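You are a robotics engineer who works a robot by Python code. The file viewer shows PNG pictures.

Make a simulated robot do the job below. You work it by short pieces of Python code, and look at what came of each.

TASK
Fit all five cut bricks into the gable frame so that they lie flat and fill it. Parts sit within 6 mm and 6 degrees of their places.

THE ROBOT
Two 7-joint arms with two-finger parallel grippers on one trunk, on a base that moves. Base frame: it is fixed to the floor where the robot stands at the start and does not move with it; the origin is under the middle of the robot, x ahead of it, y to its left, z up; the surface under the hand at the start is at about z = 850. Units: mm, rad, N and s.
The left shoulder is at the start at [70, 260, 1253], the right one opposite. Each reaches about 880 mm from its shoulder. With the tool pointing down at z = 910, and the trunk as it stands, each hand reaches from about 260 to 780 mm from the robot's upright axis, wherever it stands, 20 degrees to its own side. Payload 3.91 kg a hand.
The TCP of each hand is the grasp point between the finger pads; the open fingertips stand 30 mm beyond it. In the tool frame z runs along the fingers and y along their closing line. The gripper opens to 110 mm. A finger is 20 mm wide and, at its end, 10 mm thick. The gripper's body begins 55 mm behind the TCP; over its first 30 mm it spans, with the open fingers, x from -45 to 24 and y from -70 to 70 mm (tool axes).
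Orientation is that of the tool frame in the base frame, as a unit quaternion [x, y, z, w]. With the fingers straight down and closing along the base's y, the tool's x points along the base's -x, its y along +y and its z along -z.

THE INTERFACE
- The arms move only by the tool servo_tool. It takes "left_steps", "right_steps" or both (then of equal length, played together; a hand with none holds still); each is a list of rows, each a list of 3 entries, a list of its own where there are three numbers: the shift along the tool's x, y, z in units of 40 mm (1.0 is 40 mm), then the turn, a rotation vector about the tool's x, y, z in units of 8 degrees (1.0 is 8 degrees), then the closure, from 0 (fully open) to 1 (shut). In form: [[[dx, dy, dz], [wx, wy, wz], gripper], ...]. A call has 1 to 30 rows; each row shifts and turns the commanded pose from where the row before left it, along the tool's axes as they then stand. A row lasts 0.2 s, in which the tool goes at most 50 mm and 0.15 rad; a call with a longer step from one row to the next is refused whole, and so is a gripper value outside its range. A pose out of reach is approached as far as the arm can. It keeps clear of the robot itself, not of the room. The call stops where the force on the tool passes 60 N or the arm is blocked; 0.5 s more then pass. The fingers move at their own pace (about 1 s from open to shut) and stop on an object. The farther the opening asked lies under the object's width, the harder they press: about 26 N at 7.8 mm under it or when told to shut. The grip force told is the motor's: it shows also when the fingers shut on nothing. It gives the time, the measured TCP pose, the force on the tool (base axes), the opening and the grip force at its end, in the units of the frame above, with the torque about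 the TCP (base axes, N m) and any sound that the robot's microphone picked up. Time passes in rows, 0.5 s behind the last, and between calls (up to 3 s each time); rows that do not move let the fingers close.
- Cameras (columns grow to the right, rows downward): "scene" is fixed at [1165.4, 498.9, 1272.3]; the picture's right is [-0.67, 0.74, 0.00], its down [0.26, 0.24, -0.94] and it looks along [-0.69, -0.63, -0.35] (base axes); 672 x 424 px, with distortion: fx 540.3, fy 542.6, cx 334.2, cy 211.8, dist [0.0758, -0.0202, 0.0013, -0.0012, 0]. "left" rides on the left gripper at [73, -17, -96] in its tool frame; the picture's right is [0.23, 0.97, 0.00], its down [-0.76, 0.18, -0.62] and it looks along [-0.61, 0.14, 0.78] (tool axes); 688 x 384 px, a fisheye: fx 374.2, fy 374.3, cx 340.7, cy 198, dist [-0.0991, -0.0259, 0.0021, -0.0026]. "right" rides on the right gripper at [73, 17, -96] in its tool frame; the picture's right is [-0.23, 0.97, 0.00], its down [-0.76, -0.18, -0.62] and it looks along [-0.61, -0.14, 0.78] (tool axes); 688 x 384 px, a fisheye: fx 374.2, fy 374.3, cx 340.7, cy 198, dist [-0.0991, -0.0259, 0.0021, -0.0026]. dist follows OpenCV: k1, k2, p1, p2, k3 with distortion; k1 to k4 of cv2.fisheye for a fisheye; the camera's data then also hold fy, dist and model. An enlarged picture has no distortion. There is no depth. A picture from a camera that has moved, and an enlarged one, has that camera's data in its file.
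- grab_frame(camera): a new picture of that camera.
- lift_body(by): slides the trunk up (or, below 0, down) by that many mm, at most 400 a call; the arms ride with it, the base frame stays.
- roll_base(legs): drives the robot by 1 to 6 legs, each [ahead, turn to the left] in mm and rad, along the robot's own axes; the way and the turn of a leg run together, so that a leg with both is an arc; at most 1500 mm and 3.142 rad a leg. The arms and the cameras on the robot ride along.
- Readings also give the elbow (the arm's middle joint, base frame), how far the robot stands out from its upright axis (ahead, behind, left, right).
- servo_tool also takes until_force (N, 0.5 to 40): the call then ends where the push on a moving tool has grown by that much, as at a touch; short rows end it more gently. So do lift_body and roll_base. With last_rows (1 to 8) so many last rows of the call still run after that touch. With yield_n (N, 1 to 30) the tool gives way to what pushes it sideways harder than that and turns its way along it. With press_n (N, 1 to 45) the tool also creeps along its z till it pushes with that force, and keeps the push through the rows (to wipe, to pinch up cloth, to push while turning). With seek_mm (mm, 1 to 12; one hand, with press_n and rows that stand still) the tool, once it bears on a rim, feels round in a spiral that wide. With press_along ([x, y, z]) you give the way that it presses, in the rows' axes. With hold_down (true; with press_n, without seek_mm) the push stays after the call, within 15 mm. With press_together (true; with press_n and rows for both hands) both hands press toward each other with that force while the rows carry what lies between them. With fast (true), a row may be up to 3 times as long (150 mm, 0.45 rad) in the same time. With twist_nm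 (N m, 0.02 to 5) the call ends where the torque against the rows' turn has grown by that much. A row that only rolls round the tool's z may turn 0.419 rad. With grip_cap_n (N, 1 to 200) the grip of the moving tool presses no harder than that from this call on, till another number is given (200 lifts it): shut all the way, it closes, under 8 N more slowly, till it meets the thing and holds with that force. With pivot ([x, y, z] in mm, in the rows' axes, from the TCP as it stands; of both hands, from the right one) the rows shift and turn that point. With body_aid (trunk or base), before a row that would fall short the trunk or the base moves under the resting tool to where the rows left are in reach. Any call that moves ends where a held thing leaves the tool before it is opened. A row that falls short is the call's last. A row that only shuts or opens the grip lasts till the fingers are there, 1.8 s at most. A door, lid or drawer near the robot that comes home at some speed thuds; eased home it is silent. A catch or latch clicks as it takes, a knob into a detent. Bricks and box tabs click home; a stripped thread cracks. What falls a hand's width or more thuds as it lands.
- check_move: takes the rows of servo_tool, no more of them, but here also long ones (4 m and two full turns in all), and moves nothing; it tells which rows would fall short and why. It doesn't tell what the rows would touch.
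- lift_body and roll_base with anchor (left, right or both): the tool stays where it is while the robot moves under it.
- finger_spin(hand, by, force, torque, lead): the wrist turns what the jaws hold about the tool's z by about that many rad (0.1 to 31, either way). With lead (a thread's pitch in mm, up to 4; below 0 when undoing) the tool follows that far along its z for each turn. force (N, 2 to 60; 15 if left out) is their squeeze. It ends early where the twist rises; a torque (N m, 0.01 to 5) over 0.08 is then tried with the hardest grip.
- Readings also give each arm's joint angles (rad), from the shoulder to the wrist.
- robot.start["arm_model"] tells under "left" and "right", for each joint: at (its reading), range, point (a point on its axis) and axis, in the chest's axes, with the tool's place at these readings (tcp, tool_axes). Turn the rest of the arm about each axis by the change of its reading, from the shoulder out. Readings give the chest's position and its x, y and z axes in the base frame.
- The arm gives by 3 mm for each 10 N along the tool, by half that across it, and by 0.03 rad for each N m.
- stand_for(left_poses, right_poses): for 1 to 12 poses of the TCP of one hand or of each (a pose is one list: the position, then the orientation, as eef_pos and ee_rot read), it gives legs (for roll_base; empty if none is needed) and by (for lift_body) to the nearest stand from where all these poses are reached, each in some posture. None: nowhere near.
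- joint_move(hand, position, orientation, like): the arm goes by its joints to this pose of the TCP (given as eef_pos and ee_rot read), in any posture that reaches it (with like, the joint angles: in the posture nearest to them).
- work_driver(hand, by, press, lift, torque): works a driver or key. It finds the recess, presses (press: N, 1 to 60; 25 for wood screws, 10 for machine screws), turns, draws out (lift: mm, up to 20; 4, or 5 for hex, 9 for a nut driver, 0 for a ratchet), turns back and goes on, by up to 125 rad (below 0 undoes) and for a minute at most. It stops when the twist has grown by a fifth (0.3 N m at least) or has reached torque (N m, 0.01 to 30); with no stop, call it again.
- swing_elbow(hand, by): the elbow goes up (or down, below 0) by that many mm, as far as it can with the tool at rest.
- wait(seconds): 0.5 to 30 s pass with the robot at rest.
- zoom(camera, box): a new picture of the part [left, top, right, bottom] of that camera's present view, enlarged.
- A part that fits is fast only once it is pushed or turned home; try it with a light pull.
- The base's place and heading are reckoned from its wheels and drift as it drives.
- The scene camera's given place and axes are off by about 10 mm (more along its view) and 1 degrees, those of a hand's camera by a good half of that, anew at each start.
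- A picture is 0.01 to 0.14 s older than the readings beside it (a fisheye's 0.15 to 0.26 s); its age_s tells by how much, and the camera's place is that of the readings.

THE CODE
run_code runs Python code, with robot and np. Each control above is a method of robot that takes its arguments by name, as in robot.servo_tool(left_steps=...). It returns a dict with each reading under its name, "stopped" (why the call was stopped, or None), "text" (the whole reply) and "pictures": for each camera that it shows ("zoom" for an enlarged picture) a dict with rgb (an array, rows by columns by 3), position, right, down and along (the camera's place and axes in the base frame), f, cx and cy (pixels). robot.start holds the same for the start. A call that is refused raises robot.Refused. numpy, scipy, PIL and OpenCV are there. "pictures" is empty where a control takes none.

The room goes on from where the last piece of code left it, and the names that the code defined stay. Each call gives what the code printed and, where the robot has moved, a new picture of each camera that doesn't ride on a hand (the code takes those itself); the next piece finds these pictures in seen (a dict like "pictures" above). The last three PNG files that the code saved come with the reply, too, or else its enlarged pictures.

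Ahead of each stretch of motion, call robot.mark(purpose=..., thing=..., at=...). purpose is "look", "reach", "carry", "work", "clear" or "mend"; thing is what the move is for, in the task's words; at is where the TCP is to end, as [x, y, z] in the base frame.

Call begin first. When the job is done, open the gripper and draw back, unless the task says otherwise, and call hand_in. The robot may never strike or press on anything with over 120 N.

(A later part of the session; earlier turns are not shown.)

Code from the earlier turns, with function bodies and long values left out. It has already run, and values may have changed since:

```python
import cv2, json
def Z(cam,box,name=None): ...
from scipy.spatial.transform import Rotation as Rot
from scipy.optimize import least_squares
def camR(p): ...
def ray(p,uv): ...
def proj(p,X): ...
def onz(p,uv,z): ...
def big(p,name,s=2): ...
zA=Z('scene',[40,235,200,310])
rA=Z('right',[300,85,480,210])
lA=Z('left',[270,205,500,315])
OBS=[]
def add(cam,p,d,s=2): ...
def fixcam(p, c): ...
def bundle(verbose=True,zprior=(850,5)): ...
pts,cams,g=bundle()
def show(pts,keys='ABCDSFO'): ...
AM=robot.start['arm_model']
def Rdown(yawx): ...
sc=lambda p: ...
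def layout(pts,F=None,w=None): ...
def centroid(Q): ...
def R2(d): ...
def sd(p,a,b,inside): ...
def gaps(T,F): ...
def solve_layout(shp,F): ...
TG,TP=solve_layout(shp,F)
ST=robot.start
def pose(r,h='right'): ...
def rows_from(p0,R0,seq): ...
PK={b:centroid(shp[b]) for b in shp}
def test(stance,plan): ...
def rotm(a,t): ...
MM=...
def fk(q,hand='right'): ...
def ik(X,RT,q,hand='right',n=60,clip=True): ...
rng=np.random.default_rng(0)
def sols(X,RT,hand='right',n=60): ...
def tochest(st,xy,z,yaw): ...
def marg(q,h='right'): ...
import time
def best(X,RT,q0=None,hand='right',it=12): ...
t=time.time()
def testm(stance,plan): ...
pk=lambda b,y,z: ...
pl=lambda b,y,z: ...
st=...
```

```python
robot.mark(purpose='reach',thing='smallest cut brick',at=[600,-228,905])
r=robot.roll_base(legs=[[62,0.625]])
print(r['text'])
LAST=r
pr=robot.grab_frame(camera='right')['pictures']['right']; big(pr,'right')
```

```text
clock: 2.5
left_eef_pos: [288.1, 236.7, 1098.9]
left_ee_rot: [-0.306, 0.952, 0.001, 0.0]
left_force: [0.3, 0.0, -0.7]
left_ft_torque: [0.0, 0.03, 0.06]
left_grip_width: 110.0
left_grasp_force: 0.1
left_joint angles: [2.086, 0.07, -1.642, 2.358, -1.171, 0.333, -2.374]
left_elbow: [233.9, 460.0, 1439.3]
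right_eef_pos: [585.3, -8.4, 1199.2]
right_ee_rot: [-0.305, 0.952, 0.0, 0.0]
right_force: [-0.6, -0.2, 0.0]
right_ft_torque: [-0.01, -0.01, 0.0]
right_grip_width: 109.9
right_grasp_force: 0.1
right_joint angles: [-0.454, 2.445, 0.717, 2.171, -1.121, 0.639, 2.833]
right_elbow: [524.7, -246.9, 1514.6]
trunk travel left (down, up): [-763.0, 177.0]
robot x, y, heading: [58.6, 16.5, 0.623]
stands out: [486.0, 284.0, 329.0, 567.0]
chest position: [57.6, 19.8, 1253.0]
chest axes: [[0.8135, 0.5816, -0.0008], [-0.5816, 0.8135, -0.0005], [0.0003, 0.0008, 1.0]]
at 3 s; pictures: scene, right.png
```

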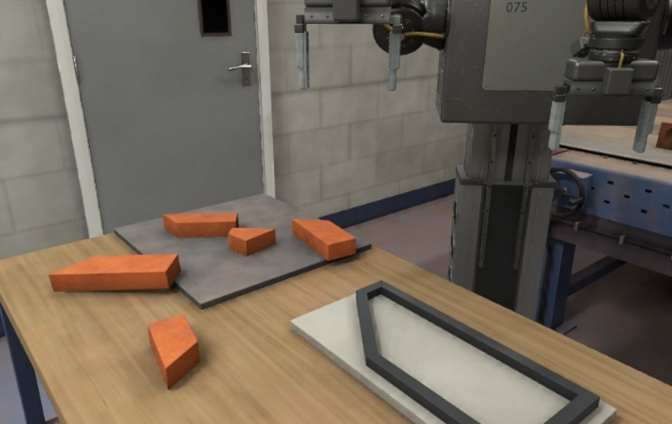

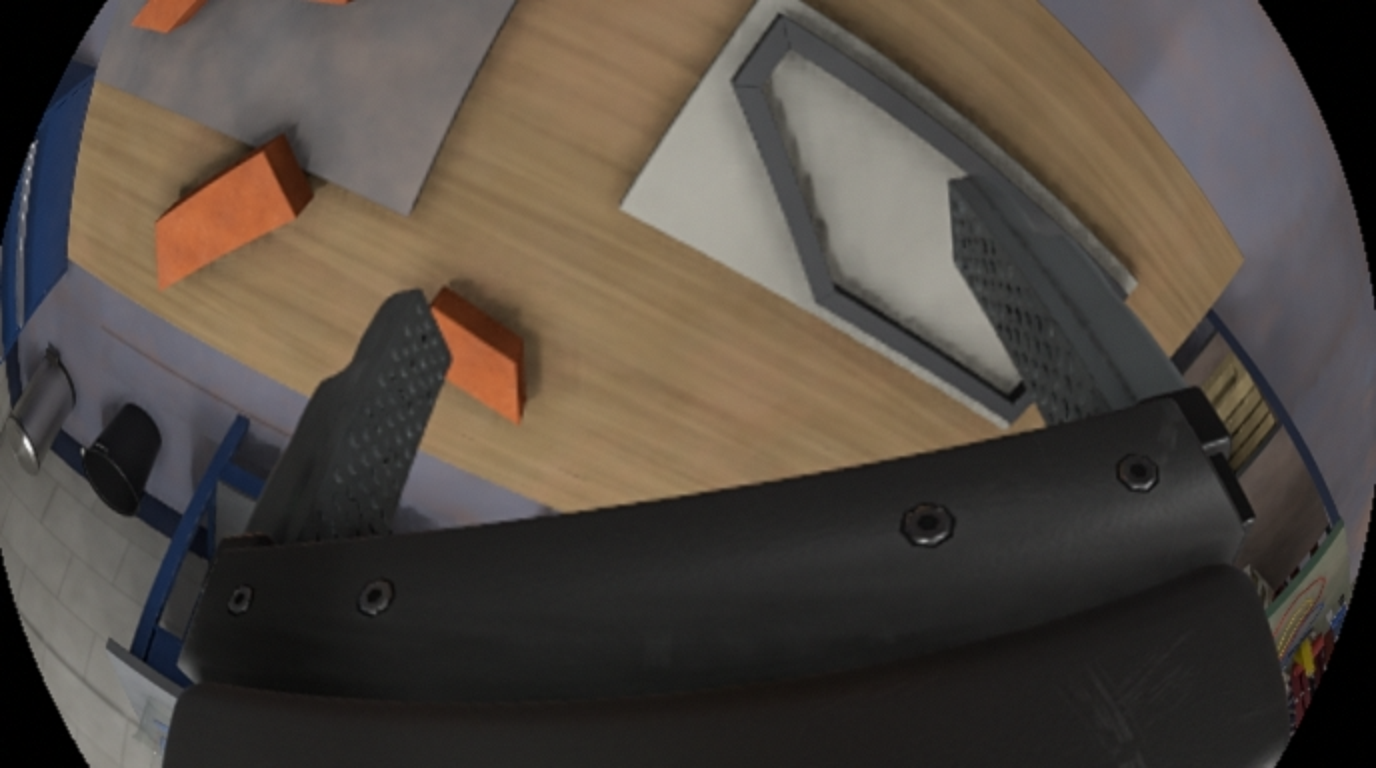

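```python
v1a=Z('right',[355,0,490,160]); big(v1a,'a')
v1b=Z('right',[400,110,530,220]); big(v1b,'b')
v1c=Z('right',[72,60,165,150]); big(v1c,'c')
V1pose=pose(LAST)
```

```text
at 3 s; pictures: a.png, b.png, c.png
```

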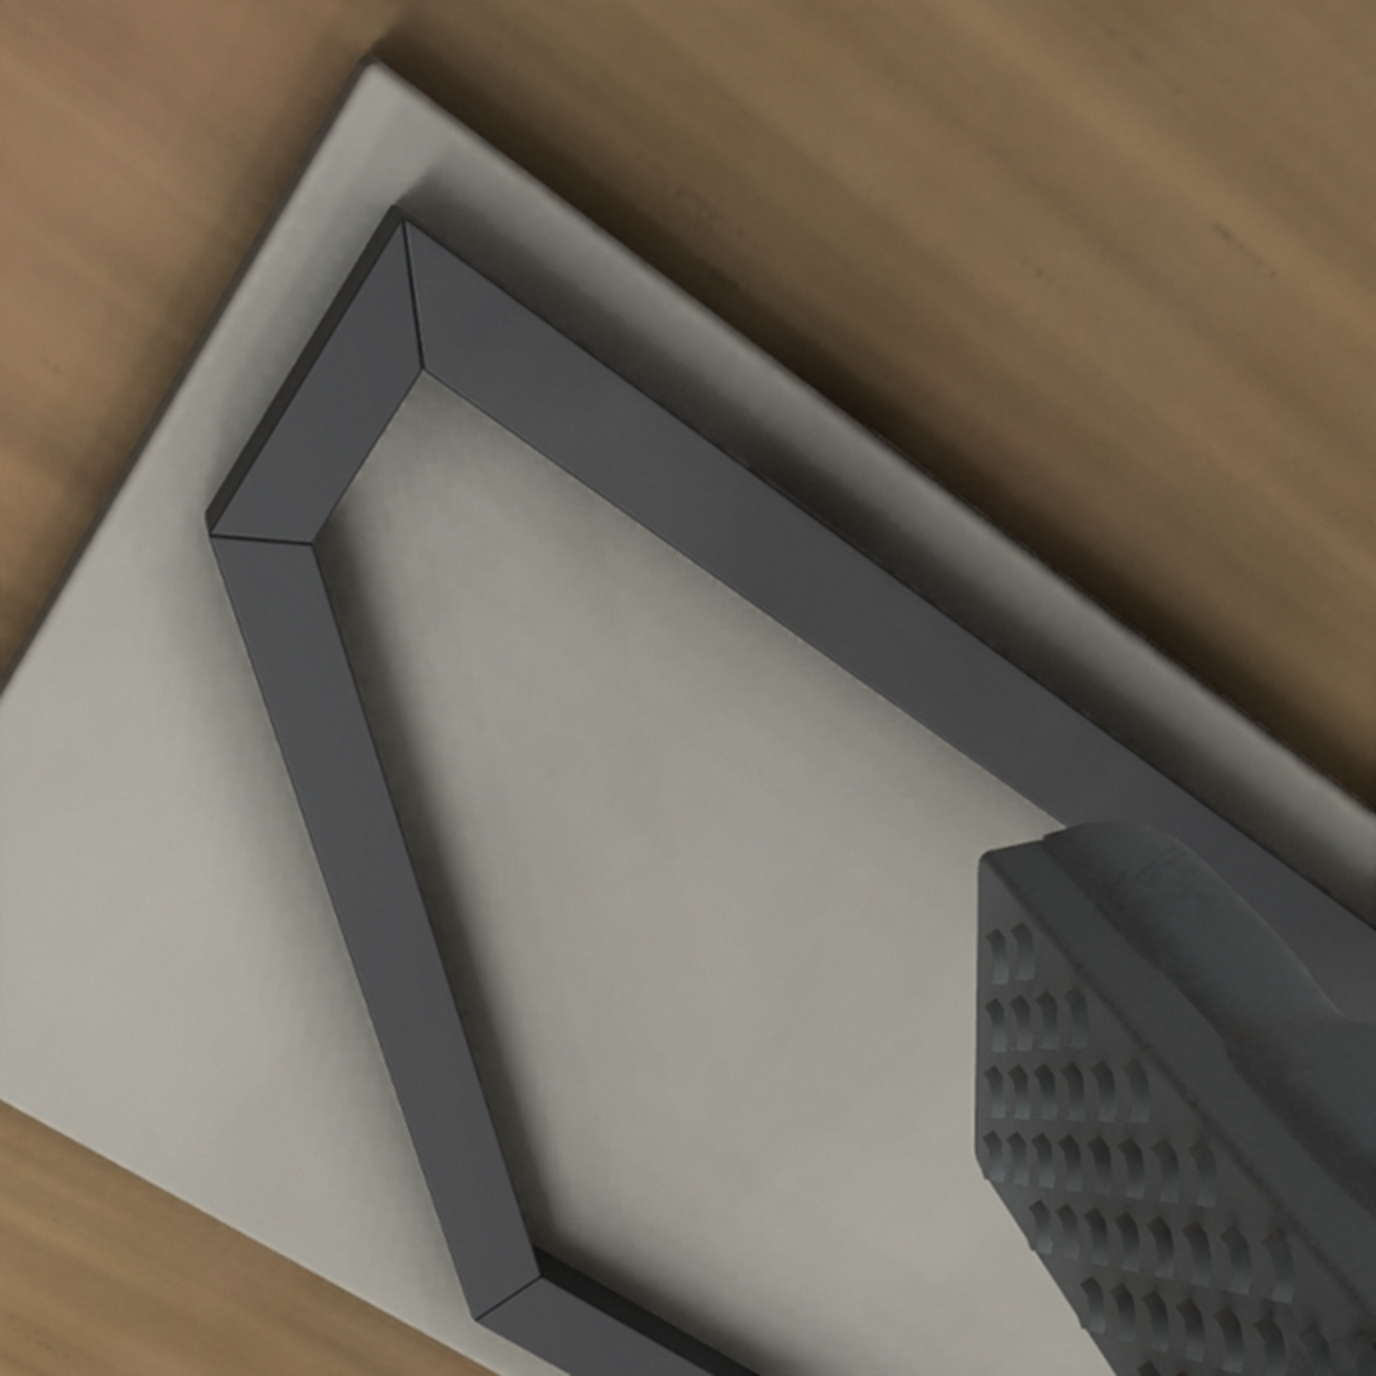

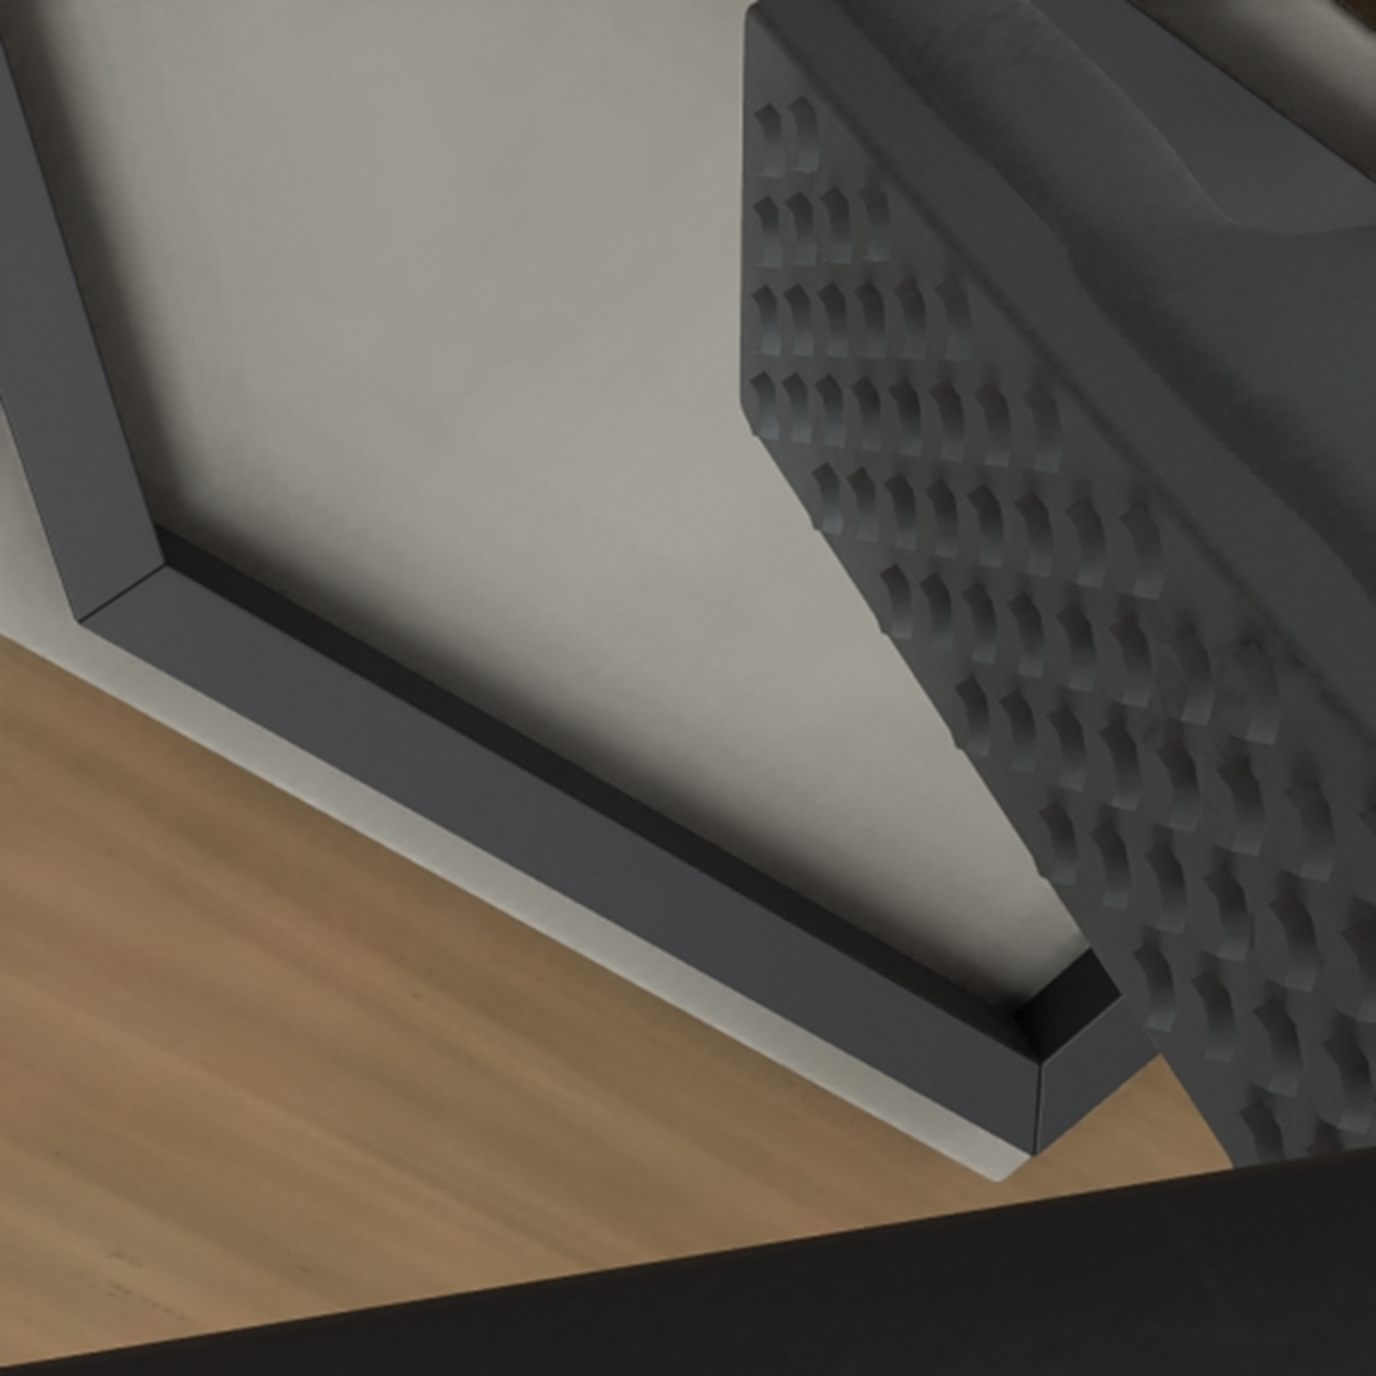

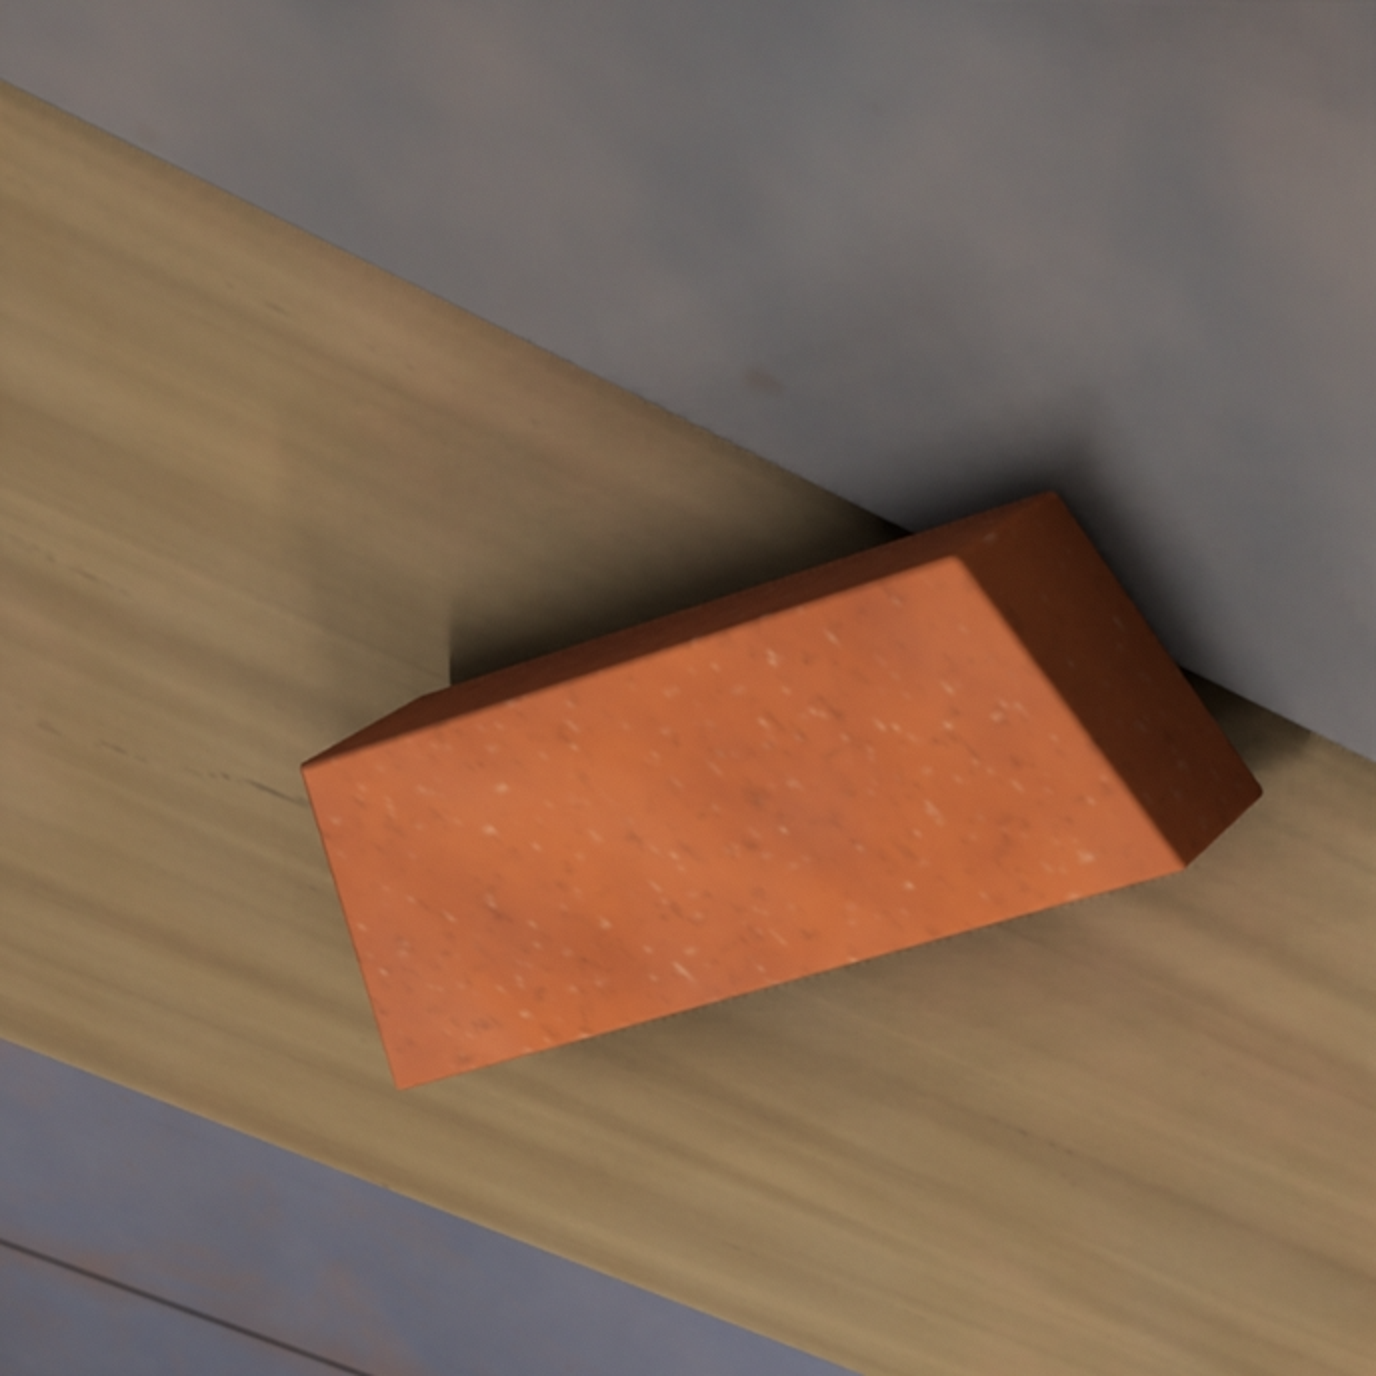

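```python
v1d=Z('right',[170,125,275,225]); big(v1d,'d')
v1e=Z('right',[450,70,550,170]); big(v1e,'e')
s1=Z('scene',[280,10,420,100]); big(s1,'f')
for z in (v1a,v1b,v1c,v1d,v1e): print({k:(v if k!='rgb' else v.shape) for k,v in z.items()})
print(robot.zoom(camera='right',box=[450,70,550,170]).keys())
```

```text
{'position': array([ 517.1,  -36.9, 1295. ]), 'right': array([-0.3812,  0.9245, -0.0002]), 'down': array([0.7231, 0.2983, 0.623 ]), 'along': array([ 0.576 ,  0.2374, -0.7822]), 'f': 1203.1, 'cx': 14.9, 'cy': 810.4, 'age_s': 0.252, 'rgb': (688, 688, 3)}
{'position': array([ 517.1,  -36.9, 1295. ]), 'right': array([-0.3812,  0.9245, -0.0002]), 'down': array([0.7231, 0.2983, 0.623 ]), 'along': array([ 0.576 ,  0.2374, -0.7822]), 'f': 1592.5, 'cx': -255.6, 'cy': 510.0, 'age_s': 0.252, 'rgb': (688, 688, 3)}
{'position': array([ 517.1,  -36.9, 1295. ]), 'right': array([-0.3812,  0.9245, -0.0002]), 'down': array([0.7231, 0.2983, 0.623 ]), 'along': array([ 0.576 ,  0.2374, -0.7822]), 'f': 1193.8, 'cx': 1316.7, 'cy': 767.8, 'age_s': 0.252, 'rgb': (688, 688, 3)}
{'position': array([ 517.1,  -36.9, 1295. ]), 'right': array([-0.3812,  0.9245, -0.0002]), 'down': array([0.7231, 0.2983, 0.623 ]), 'along': array([ 0.576 ,  0.2374, -0.7822]), 'f': 2047.8, 'cx': 1052.9, 'cy': 487.0, 'age_s': 0.252, 'rgb': (688, 688, 3)}
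{'position': array([ 517.1,  -36.9, 1295. ]), 'right': array([-0.3812,  0.9245, -0.0002]), 'down': array([0.7231, 0.2983, 0.623 ]), 'along': array([ 0.576 ,  0.2374, -0.7822]), 'f': 1705.4, 'cx': -519.0, 'cy': 779.3, 'age_s': 0.252, 'rgb': (688, 688, 3)}
dict_keys(['stopped', 'text', '4.56 times; it has an f, cx and cy of its own', 'pictures'])
at 3 s; pictures: d.png, e.png, f.png
```

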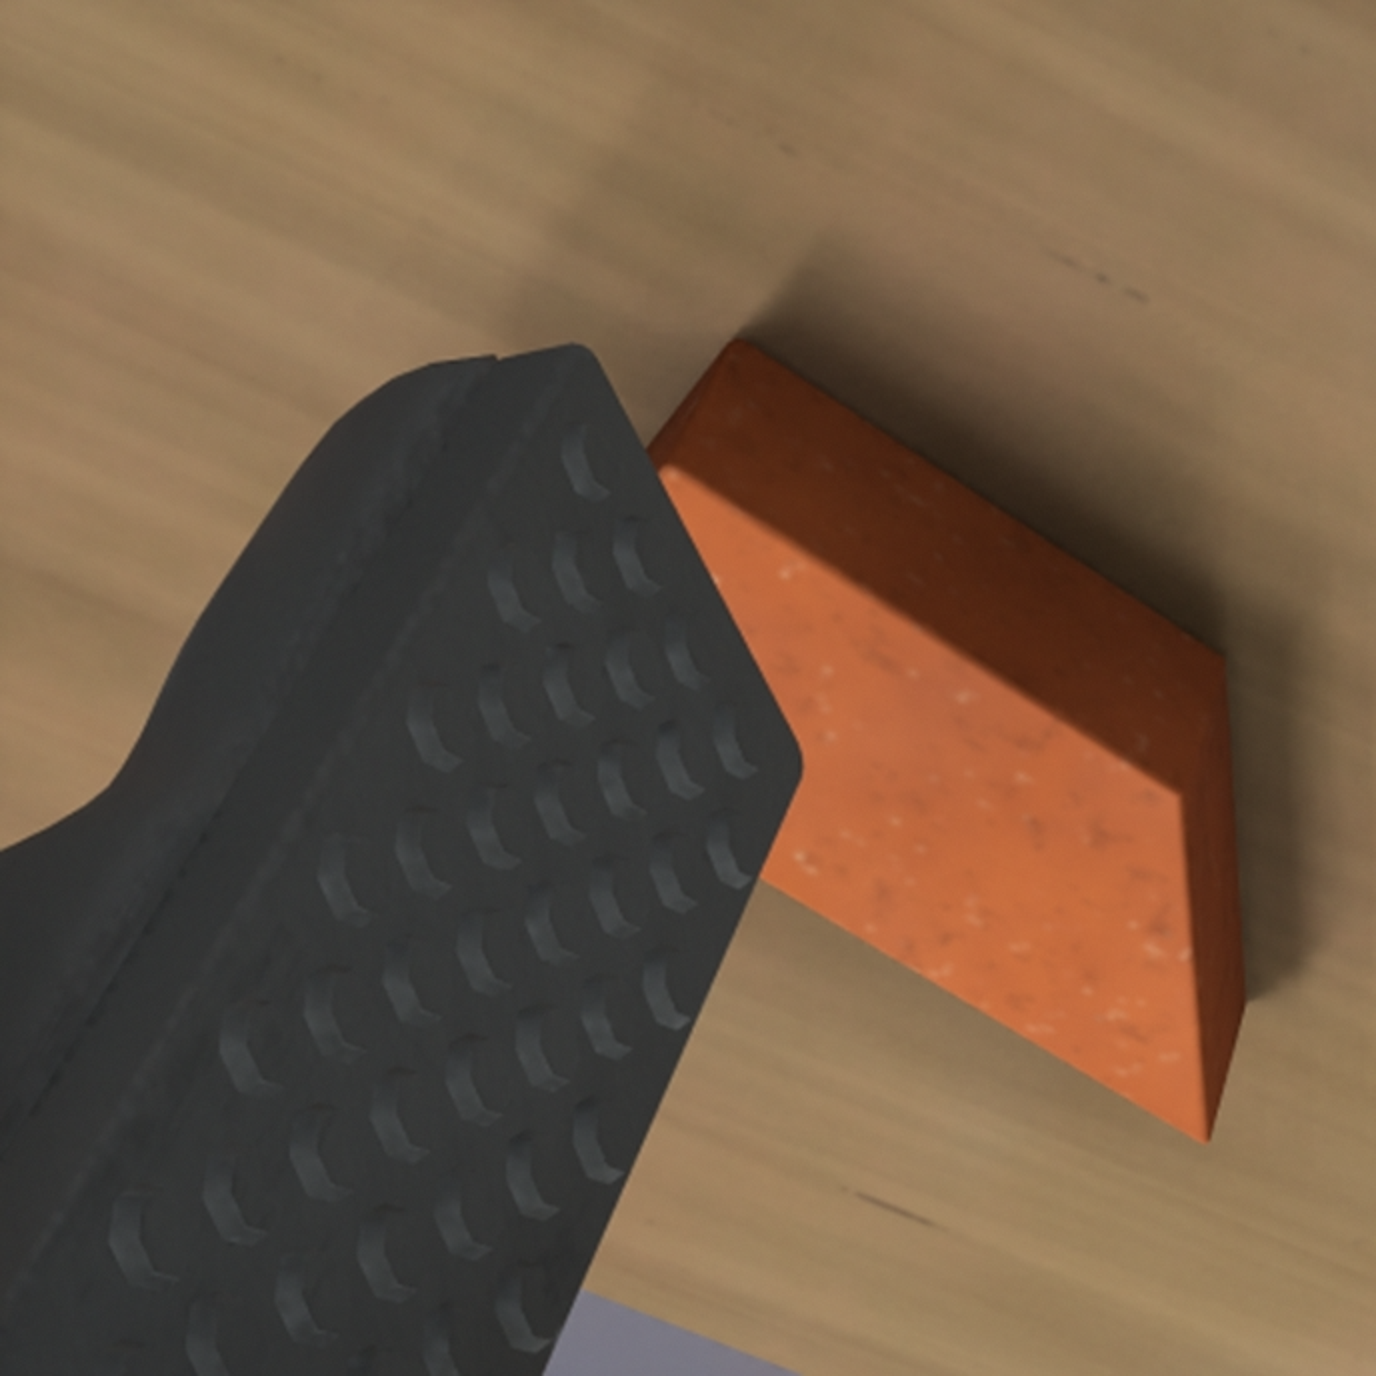

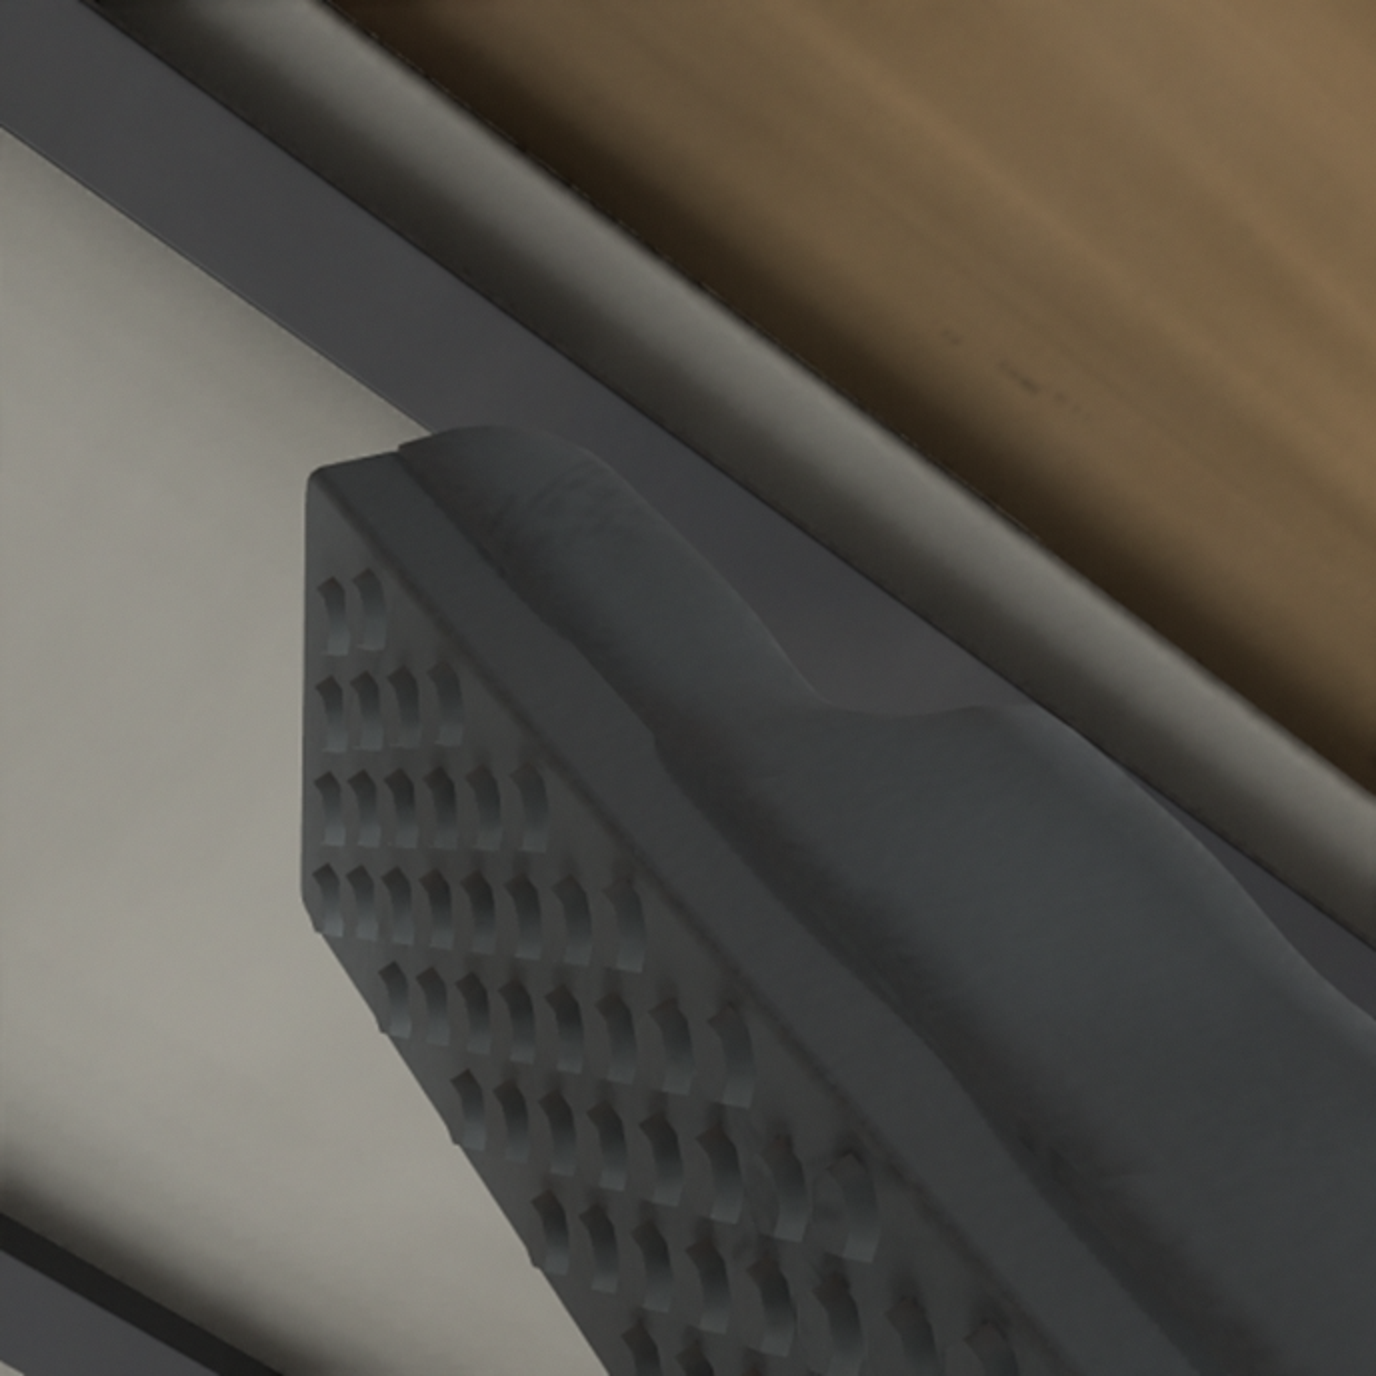

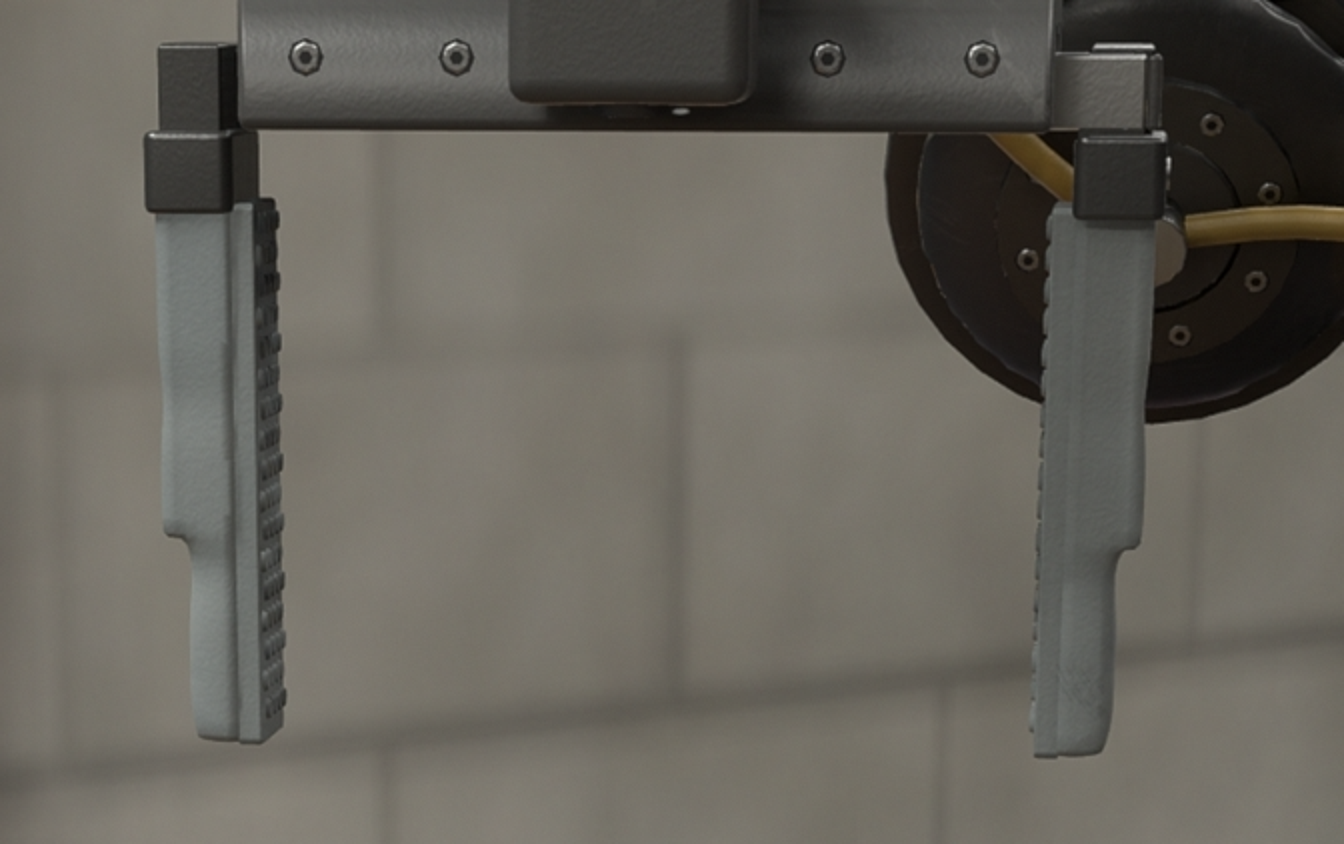

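```python
add('right',v1a,dict(F1=(424,368),O1=(403,219),F2=(314,544),O2=(210,535),F3=(541,1275),O3=(476,1320),O1b=(394,204),O2b=(204,516)))
add('right',v1b,dict(F3=(165,564),O3=(79,622),F4=(1040,1063),O4=(1035,1157),F4b=(1015,1012)))
add('right',v1c,dict(A1=(398,1090),A2=(301,768),A3=(957,556),A4=(1186,867),A3b=(1054,490),A4b=(1265,793),A2b=(422,696)))
add('right',v1d,dict(B1=(1208,1143),B2=(1180,795),B3=(669,463),B3b=(739,336),B2b=(1226,657),B1b=(1246,1003)))
TIP=[(v1d,(10,-55.4,30),(589,341)),(v1d,(-10,-55.4,30),(808,766)),(v1e,(10,55.4,30),(306,471)),(v1e,(-10,55.4,30),(301,902))]
def orth(R): U,_,Vt=np.linalg.svd(R); return U@Vt
for p,(X,R) in ((rA,pose(ST)),(v1a,V1pose)):
    print((R.T@(p['position']-X)).round(2),(R.T@camR(p)).T.round(4).tolist())
RC0=orth(V1pose[1].T@camR(v1a)+pose(ST)[1].T@camR(rA)); PC0=np.array([73.,17,-96])
def toolof(p):
    R=orth(camR(p))@RC0.T; return p['position']-R@PC0,R
def vkey(c,p): return (c,)+tuple(np.round(p['position'],1))
def pin(p,pos,R,X):
    c=(np.atleast_2d(X)-pos)@R; return c[:,:2]/c[:,2:]*p['f']+[p['cx'],p['cy']]
rv=lambda w:cv2.Rodrigues(np.array(w,float))[0]
PRE={vkey('right',rA),vkey('left',lA),vkey('scene',zA)}
def bundle2():
    names=sorted({k.rstrip('b') for _,_,k,_ in OBS}); N=len(names)
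    views=sorted({vkey(c,p) for c,p,_,_ in OBS if c!='scene'})
    x0=[]
    for n in names:
        o=[o for o in OBS if o[2].rstrip('b')==n][0]
        x0+=list(pts[n][:2]) if n in pts else list(onz(o[1],o[3],885)[0,:2])
    x0+=list(g)+list(np.r_[cams['scene'],cams['left'],cams['right']])+[0]*3+[0]*6*len(views)
    RR={id(p):orth(camR(p)) for _,p,_,_ in OBS}
    def unpack(x):
        zt,tp,h,zb,hf,ax,ay,az=x[2*N:2*N+8]; P_={}
        nA=np.array([-ax,-ay,1]);nA/=np.linalg.norm(nA)
        for i,n in enumerate(names):
            xy=x[2*i:2*i+2]
            if n[0]=='A':
                t=np.r_[xy,az+ax*(xy[0]-720)+ay*(xy[1]+260)]; P_[n]=t; P_[n+'b']=t-h*nA; continue
            z0,hh={'B':(zt,h),'C':(zt+tp,h),'S':(zt+tp,h),'D':(zt+tp,h),'G':(zt,tp),'F':(zb,hf),'O':(zb,hf)}[n[0]]
            P_[n]=np.array([*xy,z0+hh]); P_[n+'b']=np.array([*xy,z0])
        C=dict(zip(['scene','left','right'],x[2*N+8:2*N+26].reshape(3,6)))
        return P_,C,x[2*N:2*N+8],x[2*N+26:2*N+29],dict(zip(views,x[2*N+29:].reshape(-1,6)))
    def res(x):
        P_,C,g_,od,V=unpack(x); r=[]; cache={}
        for c,p,k,uv in OBS:
            if id(p) not in cache:
                R=RR[id(p)]; pos=p['position']+R@C[c][:3]; R=R@rv(C[c][3:]); kk=vkey(c,p)
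                if kk in V: pos=pos+V[kk][:3]; R=rv(V[kk][3:])@R
                if kk in PRE: Q=rv([0,0,od[2]]); pos=Q@pos+[od[0],od[1],0]; R=Q@R
                cache[id(p)]=(pos,R)
            r+=list(pin(p,*cache[id(p)],P_[k])[0]-uv)
        cr=C['right']
        for p,X,UV in TIP: r+=list((pin(p,PC0+RC0@cr[:3],RC0@rv(cr[3:]),np.array(X,float))[0]-((np.array(UV)+.5)/2-.5))/5)
        for c in C:
            s=1 if c=='scene' else .55
            r+=list(C[c][:3]/(np.array([6,6,10])*s))+list(C[c][3:]/(0.011*s))
        r+=list(od/[4,4,.015])
        for v in V.values(): r+=list(v/[.7,.7,.7,.0015,.0015,.0015])
        r.append((g_[0]-850)/5)
        return np.array(r)
    s=least_squares(res,np.array(x0,float),x_scale='jac',loss='soft_l1',f_scale=2)
    P_,C,g_,od,V=unpack(s.x)
    r=s.fun[:2*len(OBS)].reshape(-1,2)
    print('rms',np.sqrt((r**2).mean()),[(o[0],o[2],e.round(1)) for o,e in zip(OBS,r) if np.abs(e).max()>2])
    print('tips px',(s.fun[2*len(OBS):2*len(OBS)+8]*5).round(1))
    print('zt,tp,h,zb,hf,ax,ay,az',g_.round(3),'odo',od.round(4))
    for c in C: print(c,C[c][:3].round(1),np.degrees(C[c][3:]).round(2))
    for k,v in V.items(): print(np.array(k[1:]),v[:3].round(1),np.degrees(v[3:]).round(2))
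    return P_,C,g_,od,V
pts,cams,g,odo,VV=bundle2(); show(pts)
print('cam in tool',PC0+RC0@cams['right'][:3])
```

```text
[ 73.73  16.35 -94.6 ] [[-0.2262, 0.9741, -0.0006], [-0.7612, -0.1772, -0.624], [-0.6079, -0.1406, 0.7815]]
[ 72.06  16.44 -95.8 ] [[-0.227, 0.9739, 0.0002], [-0.7618, -0.1774, -0.623], [-0.6067, -0.1415, 0.7822]]
rms 0.7112034139674913 [('right', 'C1b', array([-0.1,  2.3])), ('scene', 'G1', array([-0. , -4.7])), ('right', 'F4', array([ 3.9, -2.1]))]
tips px [-2.2 -2.1  3.2  3.3 -1.  -4.9 -0.7  4.3]
zt,tp,h,zb,hf,ax,ay,az [847.42   11.892  30.738 861.233  13.454  -0.083   0.008 893.058] odo [-1.4577 -0.5786 -0.0082]
scene [ 3.9 -1.8 -4.3] [-0.16 -0.27 -0.14]
left [-5.  -5.7 -4.4] [ 0.38 -0.6   0.22]
right [-0.5  6.1 -2. ] [ 0.23 -0.15 -0.  ]
[ 240.6   26.1 1195.8] [-0.1 -0.2 -0.1] [-0.02  0.02 -0.03]
[ 340.  -311.6 1295. ] [0.1 0.2 0.2] [ 0.03  0.01 -0.01]
[ 517.1  -36.9 1295. ] [ 0.   0.  -0.1] [-0.02 -0.    0.  ]
A [[894.0, -359.7, 877.8], [822.6, -361.5, 883.7], [734.5, -248.4, 891.9], [779.5, -213.0, 888.5]] 
  len [ 71.7 143.6  57.3 186.4] dir [-178.6  127.9   38.2  -52. ] ang [ 53.3 126.6  90.1  90. ] area -9440
B [[903.2, -12.0, 878.2], [846.9, -30.0, 878.2], [822.9, -98.9, 878.2], [867.9, -114.5, 878.2]] 
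  len [ 59.1  73.   47.7 108.4] dir [-162.3 -109.2  -19.1   71. ] ang [ 53.3 126.9  89.9  89.9] area 4307
C [[649.6, -434.2, 890.1], [656.9, -375.1, 890.1], [576.8, -299.0, 890.1], [544.4, -332.7, 890.1]] 
  len [ 59.6 110.5  46.8 146.2] dir [  82.9  136.5 -133.9  -44. ] ang [ 53.1 126.5  90.4  90.1] area 6066
D [[495.4, -227.0, 890.1], [453.4, -168.5, 890.1], [482.8, -75.2, 890.1], [537.5, -92.1, 890.1]] 
  len [ 72.   97.8  57.2 141.3] dir [ 125.7   72.5  -17.1 -107.3] ang [ 53.  126.8  90.4  89.8] area -6858
S [[551.4, -213.7, 890.1], [622.3, -211.5, 890.1], [624.3, -259.6, 890.1], [602.3, -277.0, 890.1]] 
  len [70.9 48.2 28.1 81.2] dir [   1.8  -87.6 -141.7  128.8] ang [ 53.   90.6 125.9  90.5] area -2847
F [[572.1, 51.8, 874.7], [602.6, 47.4, 874.7], [710.1, 152.5, 874.7], [738.5, 340.4, 874.7], [619.2, 359.5, 874.7]] 
  len [ 30.9 150.3 190.  120.9 311.2] dir [ -8.3  44.4  81.4 170.9 -98.7] ang [ 89.6 127.3 143.   90.5  89.6] area 32188
O [[554.8, 39.1, 874.7], [607.9, 31.0, 874.7], [724.2, 145.1, 874.7], [756.3, 353.5, 874.7], [606.5, 377.2, 874.7]] 
  len [ 53.7 163.  210.9 151.7 342. ] dir [ -8.7  44.4  81.2 171.  -98.7] ang [ 90.  126.9 143.2  90.2  89.7] area 45382
cam in tool [  69.67946178   15.75167609 -101.31510659]
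at 3 s; pictures: none, as the robot has not moved
```

```python
shp=layout(pts); F=np.array([pts['F%d'%i][:2] for i in range(1,6)])
TG,TP=solve_layout(shp,F); PK={b:centroid(shp[b]) for b in shp}
print({k:round(float(v),1) for k,v in gaps(TG,F).items()})
for b in TP: print(b,PK[b].round(1),TP[b].round(1))
st=(57.6,19.8,35.56,90)
Q=shp['S']; e=(Q[1]-Q[0])/np.linalg.norm(Q[1]-Q[0]); foot=Q[0]+e*((Q[3]-Q[0])@e); gS=(foot+Q[3])/2; yS=360+np.degrees(np.arctan2(e[1],e[0]))
print(gS,yS,np.linalg.norm(foot-Q[3]))
X,RT=tochest(st,gS,1000,yS)
q0=np.array(LAST['right_joint angles'])
for seed in ([1.7,1.3,-2.1,2,-1.1,0,-.4],[1.3,1.35,-1.7,2,-1.2,0,-.4],[1.9,1.2,-2.3,2,-1.0,0,-.4]):
    q1,ok=ik(X,RT,seed); print(q1.round(2),ok,marg(q1))
    for t in np.linspace(0,1,7):
        x,R,ps,_=fk(q0+(q1-q0)*t); print('   ',(R2(st[2])@x[:2]+st[:2]).round(),round(x[2]+1343),'tilt',round(np.degrees(np.arccos(-R[2,2].clip(-1,1)))),'elbow',ps[3].round())
```

```text
{'S4-w0': 2.4, 'S3-w0': 2.0, 'S3-w1': 1.8, 'S2-w1': 2.2, 'S1-w4': 2.1, 'S4-w4': 2.1, 'B3-w1': 2.0, 'B4-w1': 2.0, 'B1-w4': 2.1, 'B2-w4': 2.0, 'C3-w1': 2.0, 'C4-w1': 1.8, 'C1-w4': 2.0, 'C2-w4': 1.7, 'D2-w4': 1.9, 'D3-w4': 2.3, 'D3-w3': 2.4, 'D4-w3': 1.9, 'A3-w3': 2.2, 'A4-w3': 1.8, 'A4-w2': 1.9, 'A1-w2': 2.2, 'S1-B': 2.2, 'S2-B': 2.2, 'B1-C': 2.1, 'B4-C': 2.2, 'D1-C': 2.3, 'D2-C': 2.1, 'A1-C': 2.3, 'A2-C': 1.6, 'D1-A': 2.2, 'D4-A': 2.1}
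S [ 596.6 -237. ] [600.2  85.1 -47.5]
B [861.9 -63.8] [624.1 135.4  63.5]
C [ 606.6 -361.5] [646.1 183.2 178.1]
D [ 493.7 -141.9] [641.7 292.4   8.5]
A [ 809.  -295.3] [696.7 261.  -46.8]
[ 601.2574497  -244.58263568] 361.7963145834467 64.85861977725948
[ 1.8   1.59 -2.12  2.14 -1.3  -0.17 -0.45] True 0.16156175109528847
    [584.  -7.] 1291 tilt 0 elbow [ 224. -487.  262.]
    [ 642. -136.] 1302 tilt 9 elbow [ 120. -536.  255.]
    [ 649. -245.] 1262 tilt 12 elbow [  38. -578.  204.]
    [ 633. -298.] 1182 tilt 11 elbow [  -3. -610.  129.]
    [ 612. -293.] 1096 tilt 9 elbow [   1. -630.   53.]
    [ 599. -263.] 1032 tilt 7 elbow [  39. -638.    2.]
    [ 601. -245.] 1000 tilt 0 elbow [  92. -639.  -11.]
[ 1.36  1.59 -1.69  2.14 -1.29 -0.17 -0.45] True 0.17410888003659686
    [584.  -7.] 1291 tilt 0 elbow [ 224. -487.  262.]
    [ 640. -118.] 1294 tilt 8 elbow [ 138. -535.  253.]
    [ 655. -217.] 1260 tilt 11 elbow [  69. -576.  210.]
    [ 645. -276.] 1193 tilt 10 elbow [  29. -608.  147.]
    [ 626. -288.] 1113 tilt 7 elbow [  22. -628.   79.]
    [ 609. -269.] 1045 tilt 5 elbow [  47. -638.   23.]
    [ 601. -245.] 1000 tilt 0 elbow [  93. -639.   -8.]
[ 2.07  1.59 -2.38  2.14 -1.32 -0.17 -0.45] True 0.150615961725465
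    [584.  -7.] 1291 tilt 0 elbow [ 224. -487.  262.]
    [ 642. -147.] 1306 tilt 10 elbow [ 109. -537.  257.]
    [ 645. -262.] 1262 tilt 12 elbow [  21. -580.  199.]
    [ 624. -308.] 1174 tilt 12 elbow [ -20. -611.  115.]
    [ 604. -292.] 1084 tilt 11 elbow [  -9. -630.   36.]
    [ 594. -256.] 1024 tilt 8 elbow [  37. -638.  -11.]
    [ 601. -245.] 1000 tilt 0 elbow [  91. -639.  -14.]
at 3 s; pictures: none, as the robot has not moved
```

```python
robot.mark(purpose='reach',thing='smallest cut brick',at=[float(gS[0]),float(gS[1]),906])
r=robot.lift_body(by=90); print(r['stopped'],r['chest position'])
r=robot.joint_move(hand='right',position=[float(gS[0]),float(gS[1]),985.],orientation=list(map(float,Rot.from_matrix(Rdown(yS)).as_quat())),like=[1.6,1.58,-1.95,2.12,-1.25,-0.17,-0.45])
LAST=r; print(r['text'])
pr=robot.grab_frame(camera='right')['pictures']['right']; big(pr,'right')
```

```text
None [59.1, 19.1, 1342.2]
clock: 8.8
left_eef_pos: [288.9, 235.4, 1189.2]
left_ee_rot: [-0.306, 0.952, 0.001, 0.0]
left_force: [-0.3, 0.2, -0.3]
left_ft_torque: [0.01, -0.02, -0.02]
left_grip_width: 110.0
left_grasp_force: 0.1
left_joint angles: [2.087, 0.072, -1.637, 2.358, -1.175, 0.339, -2.374]
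left_elbow: [233.8, 460.3, 1526.7]
right_eef_pos: [601.0, -244.1, 983.9]
right_ee_rot: [1.0, 0.018, 0.0, 0.0]
right_force: [0.2, 1.0, 0.3]
right_ft_torque: [0.0, 0.02, -0.01]
right_grip_width: 109.9
right_grasp_force: 0.1
right_joint angles: [1.223, 1.571, -1.602, 2.128, -1.248, -0.197, -0.459]
right_elbow: [509.3, -441.6, 1329.4]
trunk travel left (down, up): [-853.0, 87.0]
robot x, y, heading: [58.6, 16.5, 0.623]
stands out: [485.0, 284.0, 329.0, 707.0]
chest position: [59.2, 18.5, 1340.5]
chest axes: [[0.8136, 0.5814, -0.0002], [-0.5814, 0.8136, 0.0003], [0.0003, -0.0001, 1.0]]
at 9 s; pictures: scene, right.png
```

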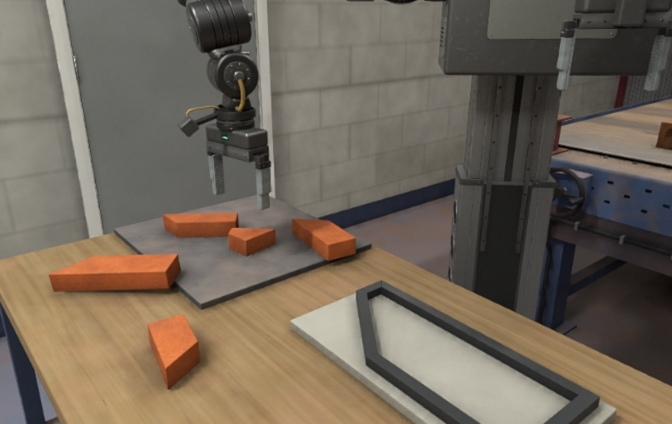

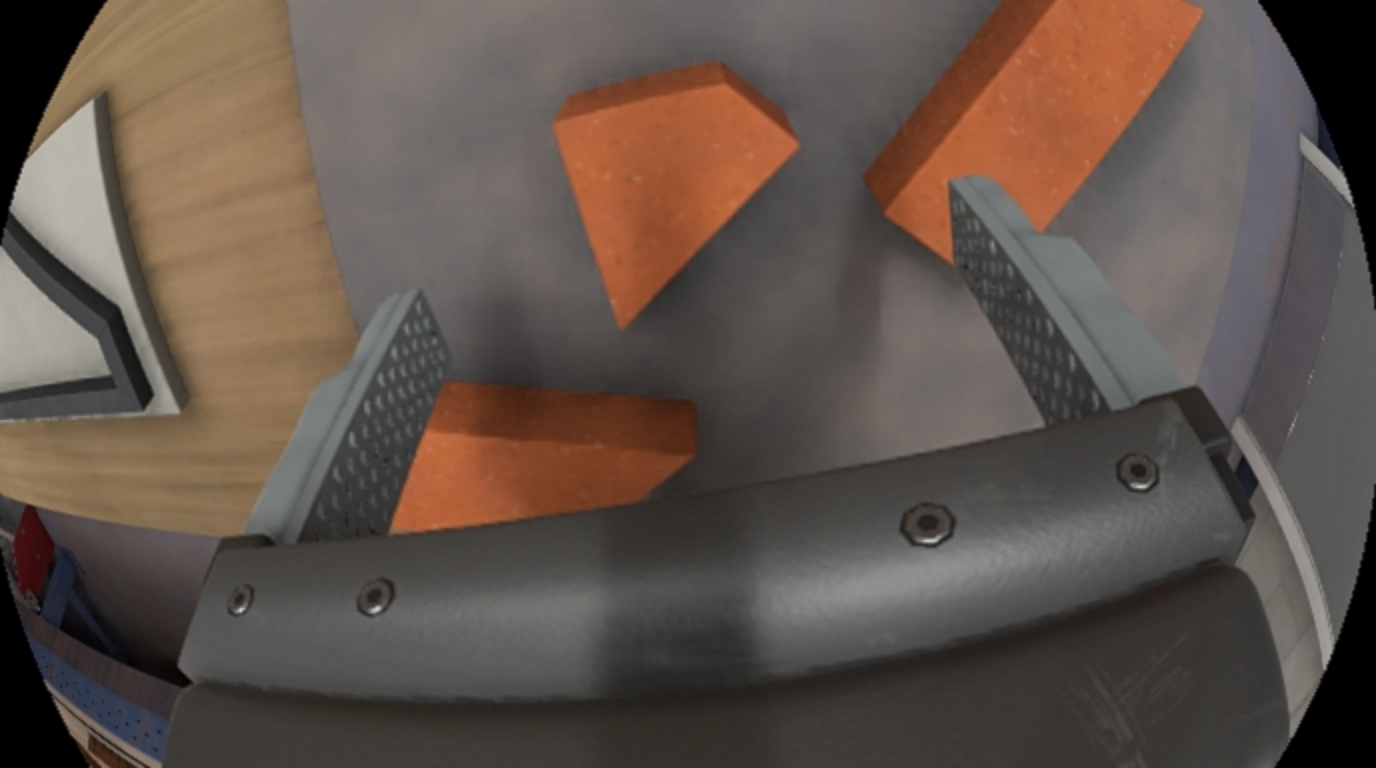

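```python
v2a=Z('right',[265,20,410,172]); big(v2a,'a')
v2b=Z('right',[425,0,605,135]); big(v2b,'b')
v2c=Z('right',[35,130,100,215]); big(v2c,'c')
for p,ks in ((v2a,['S1','S2','S3','S4','S2b','S3b']),(v2b,['C1','C2','C3','C3b']),(v2c,['F1','O1','F2','O2'])):
    print({k:((proj(fixcam(p,cams['right']),pts[k])[0]+.5)*2-.5).round().tolist() for k in ks})
print(toolof(v2a)[0])
```

```text
{'S1': [470.0, 1309.0], 'S2': [168.0, 415.0], 'S3': [893.0, 227.0], 'S4': [1205.0, 521.0], 'S2b': [230.0, 287.0], 'S3b': [873.0, 117.0]}
{'C1': [1286.0, 257.0], 'C2': [734.0, 309.0], 'C3': [69.0, 1089.0], 'C3b': [30.0, 1016.0]}
{'F1': [660.0, 922.0], 'O1': [906.0, 1033.0], 'F2': [421.0, 657.0], 'O2': [520.0, 578.0]}
[ 601.945526   -244.64851508  984.09075964]
at 9 s; pictures: a.png, b.png, c.png
```

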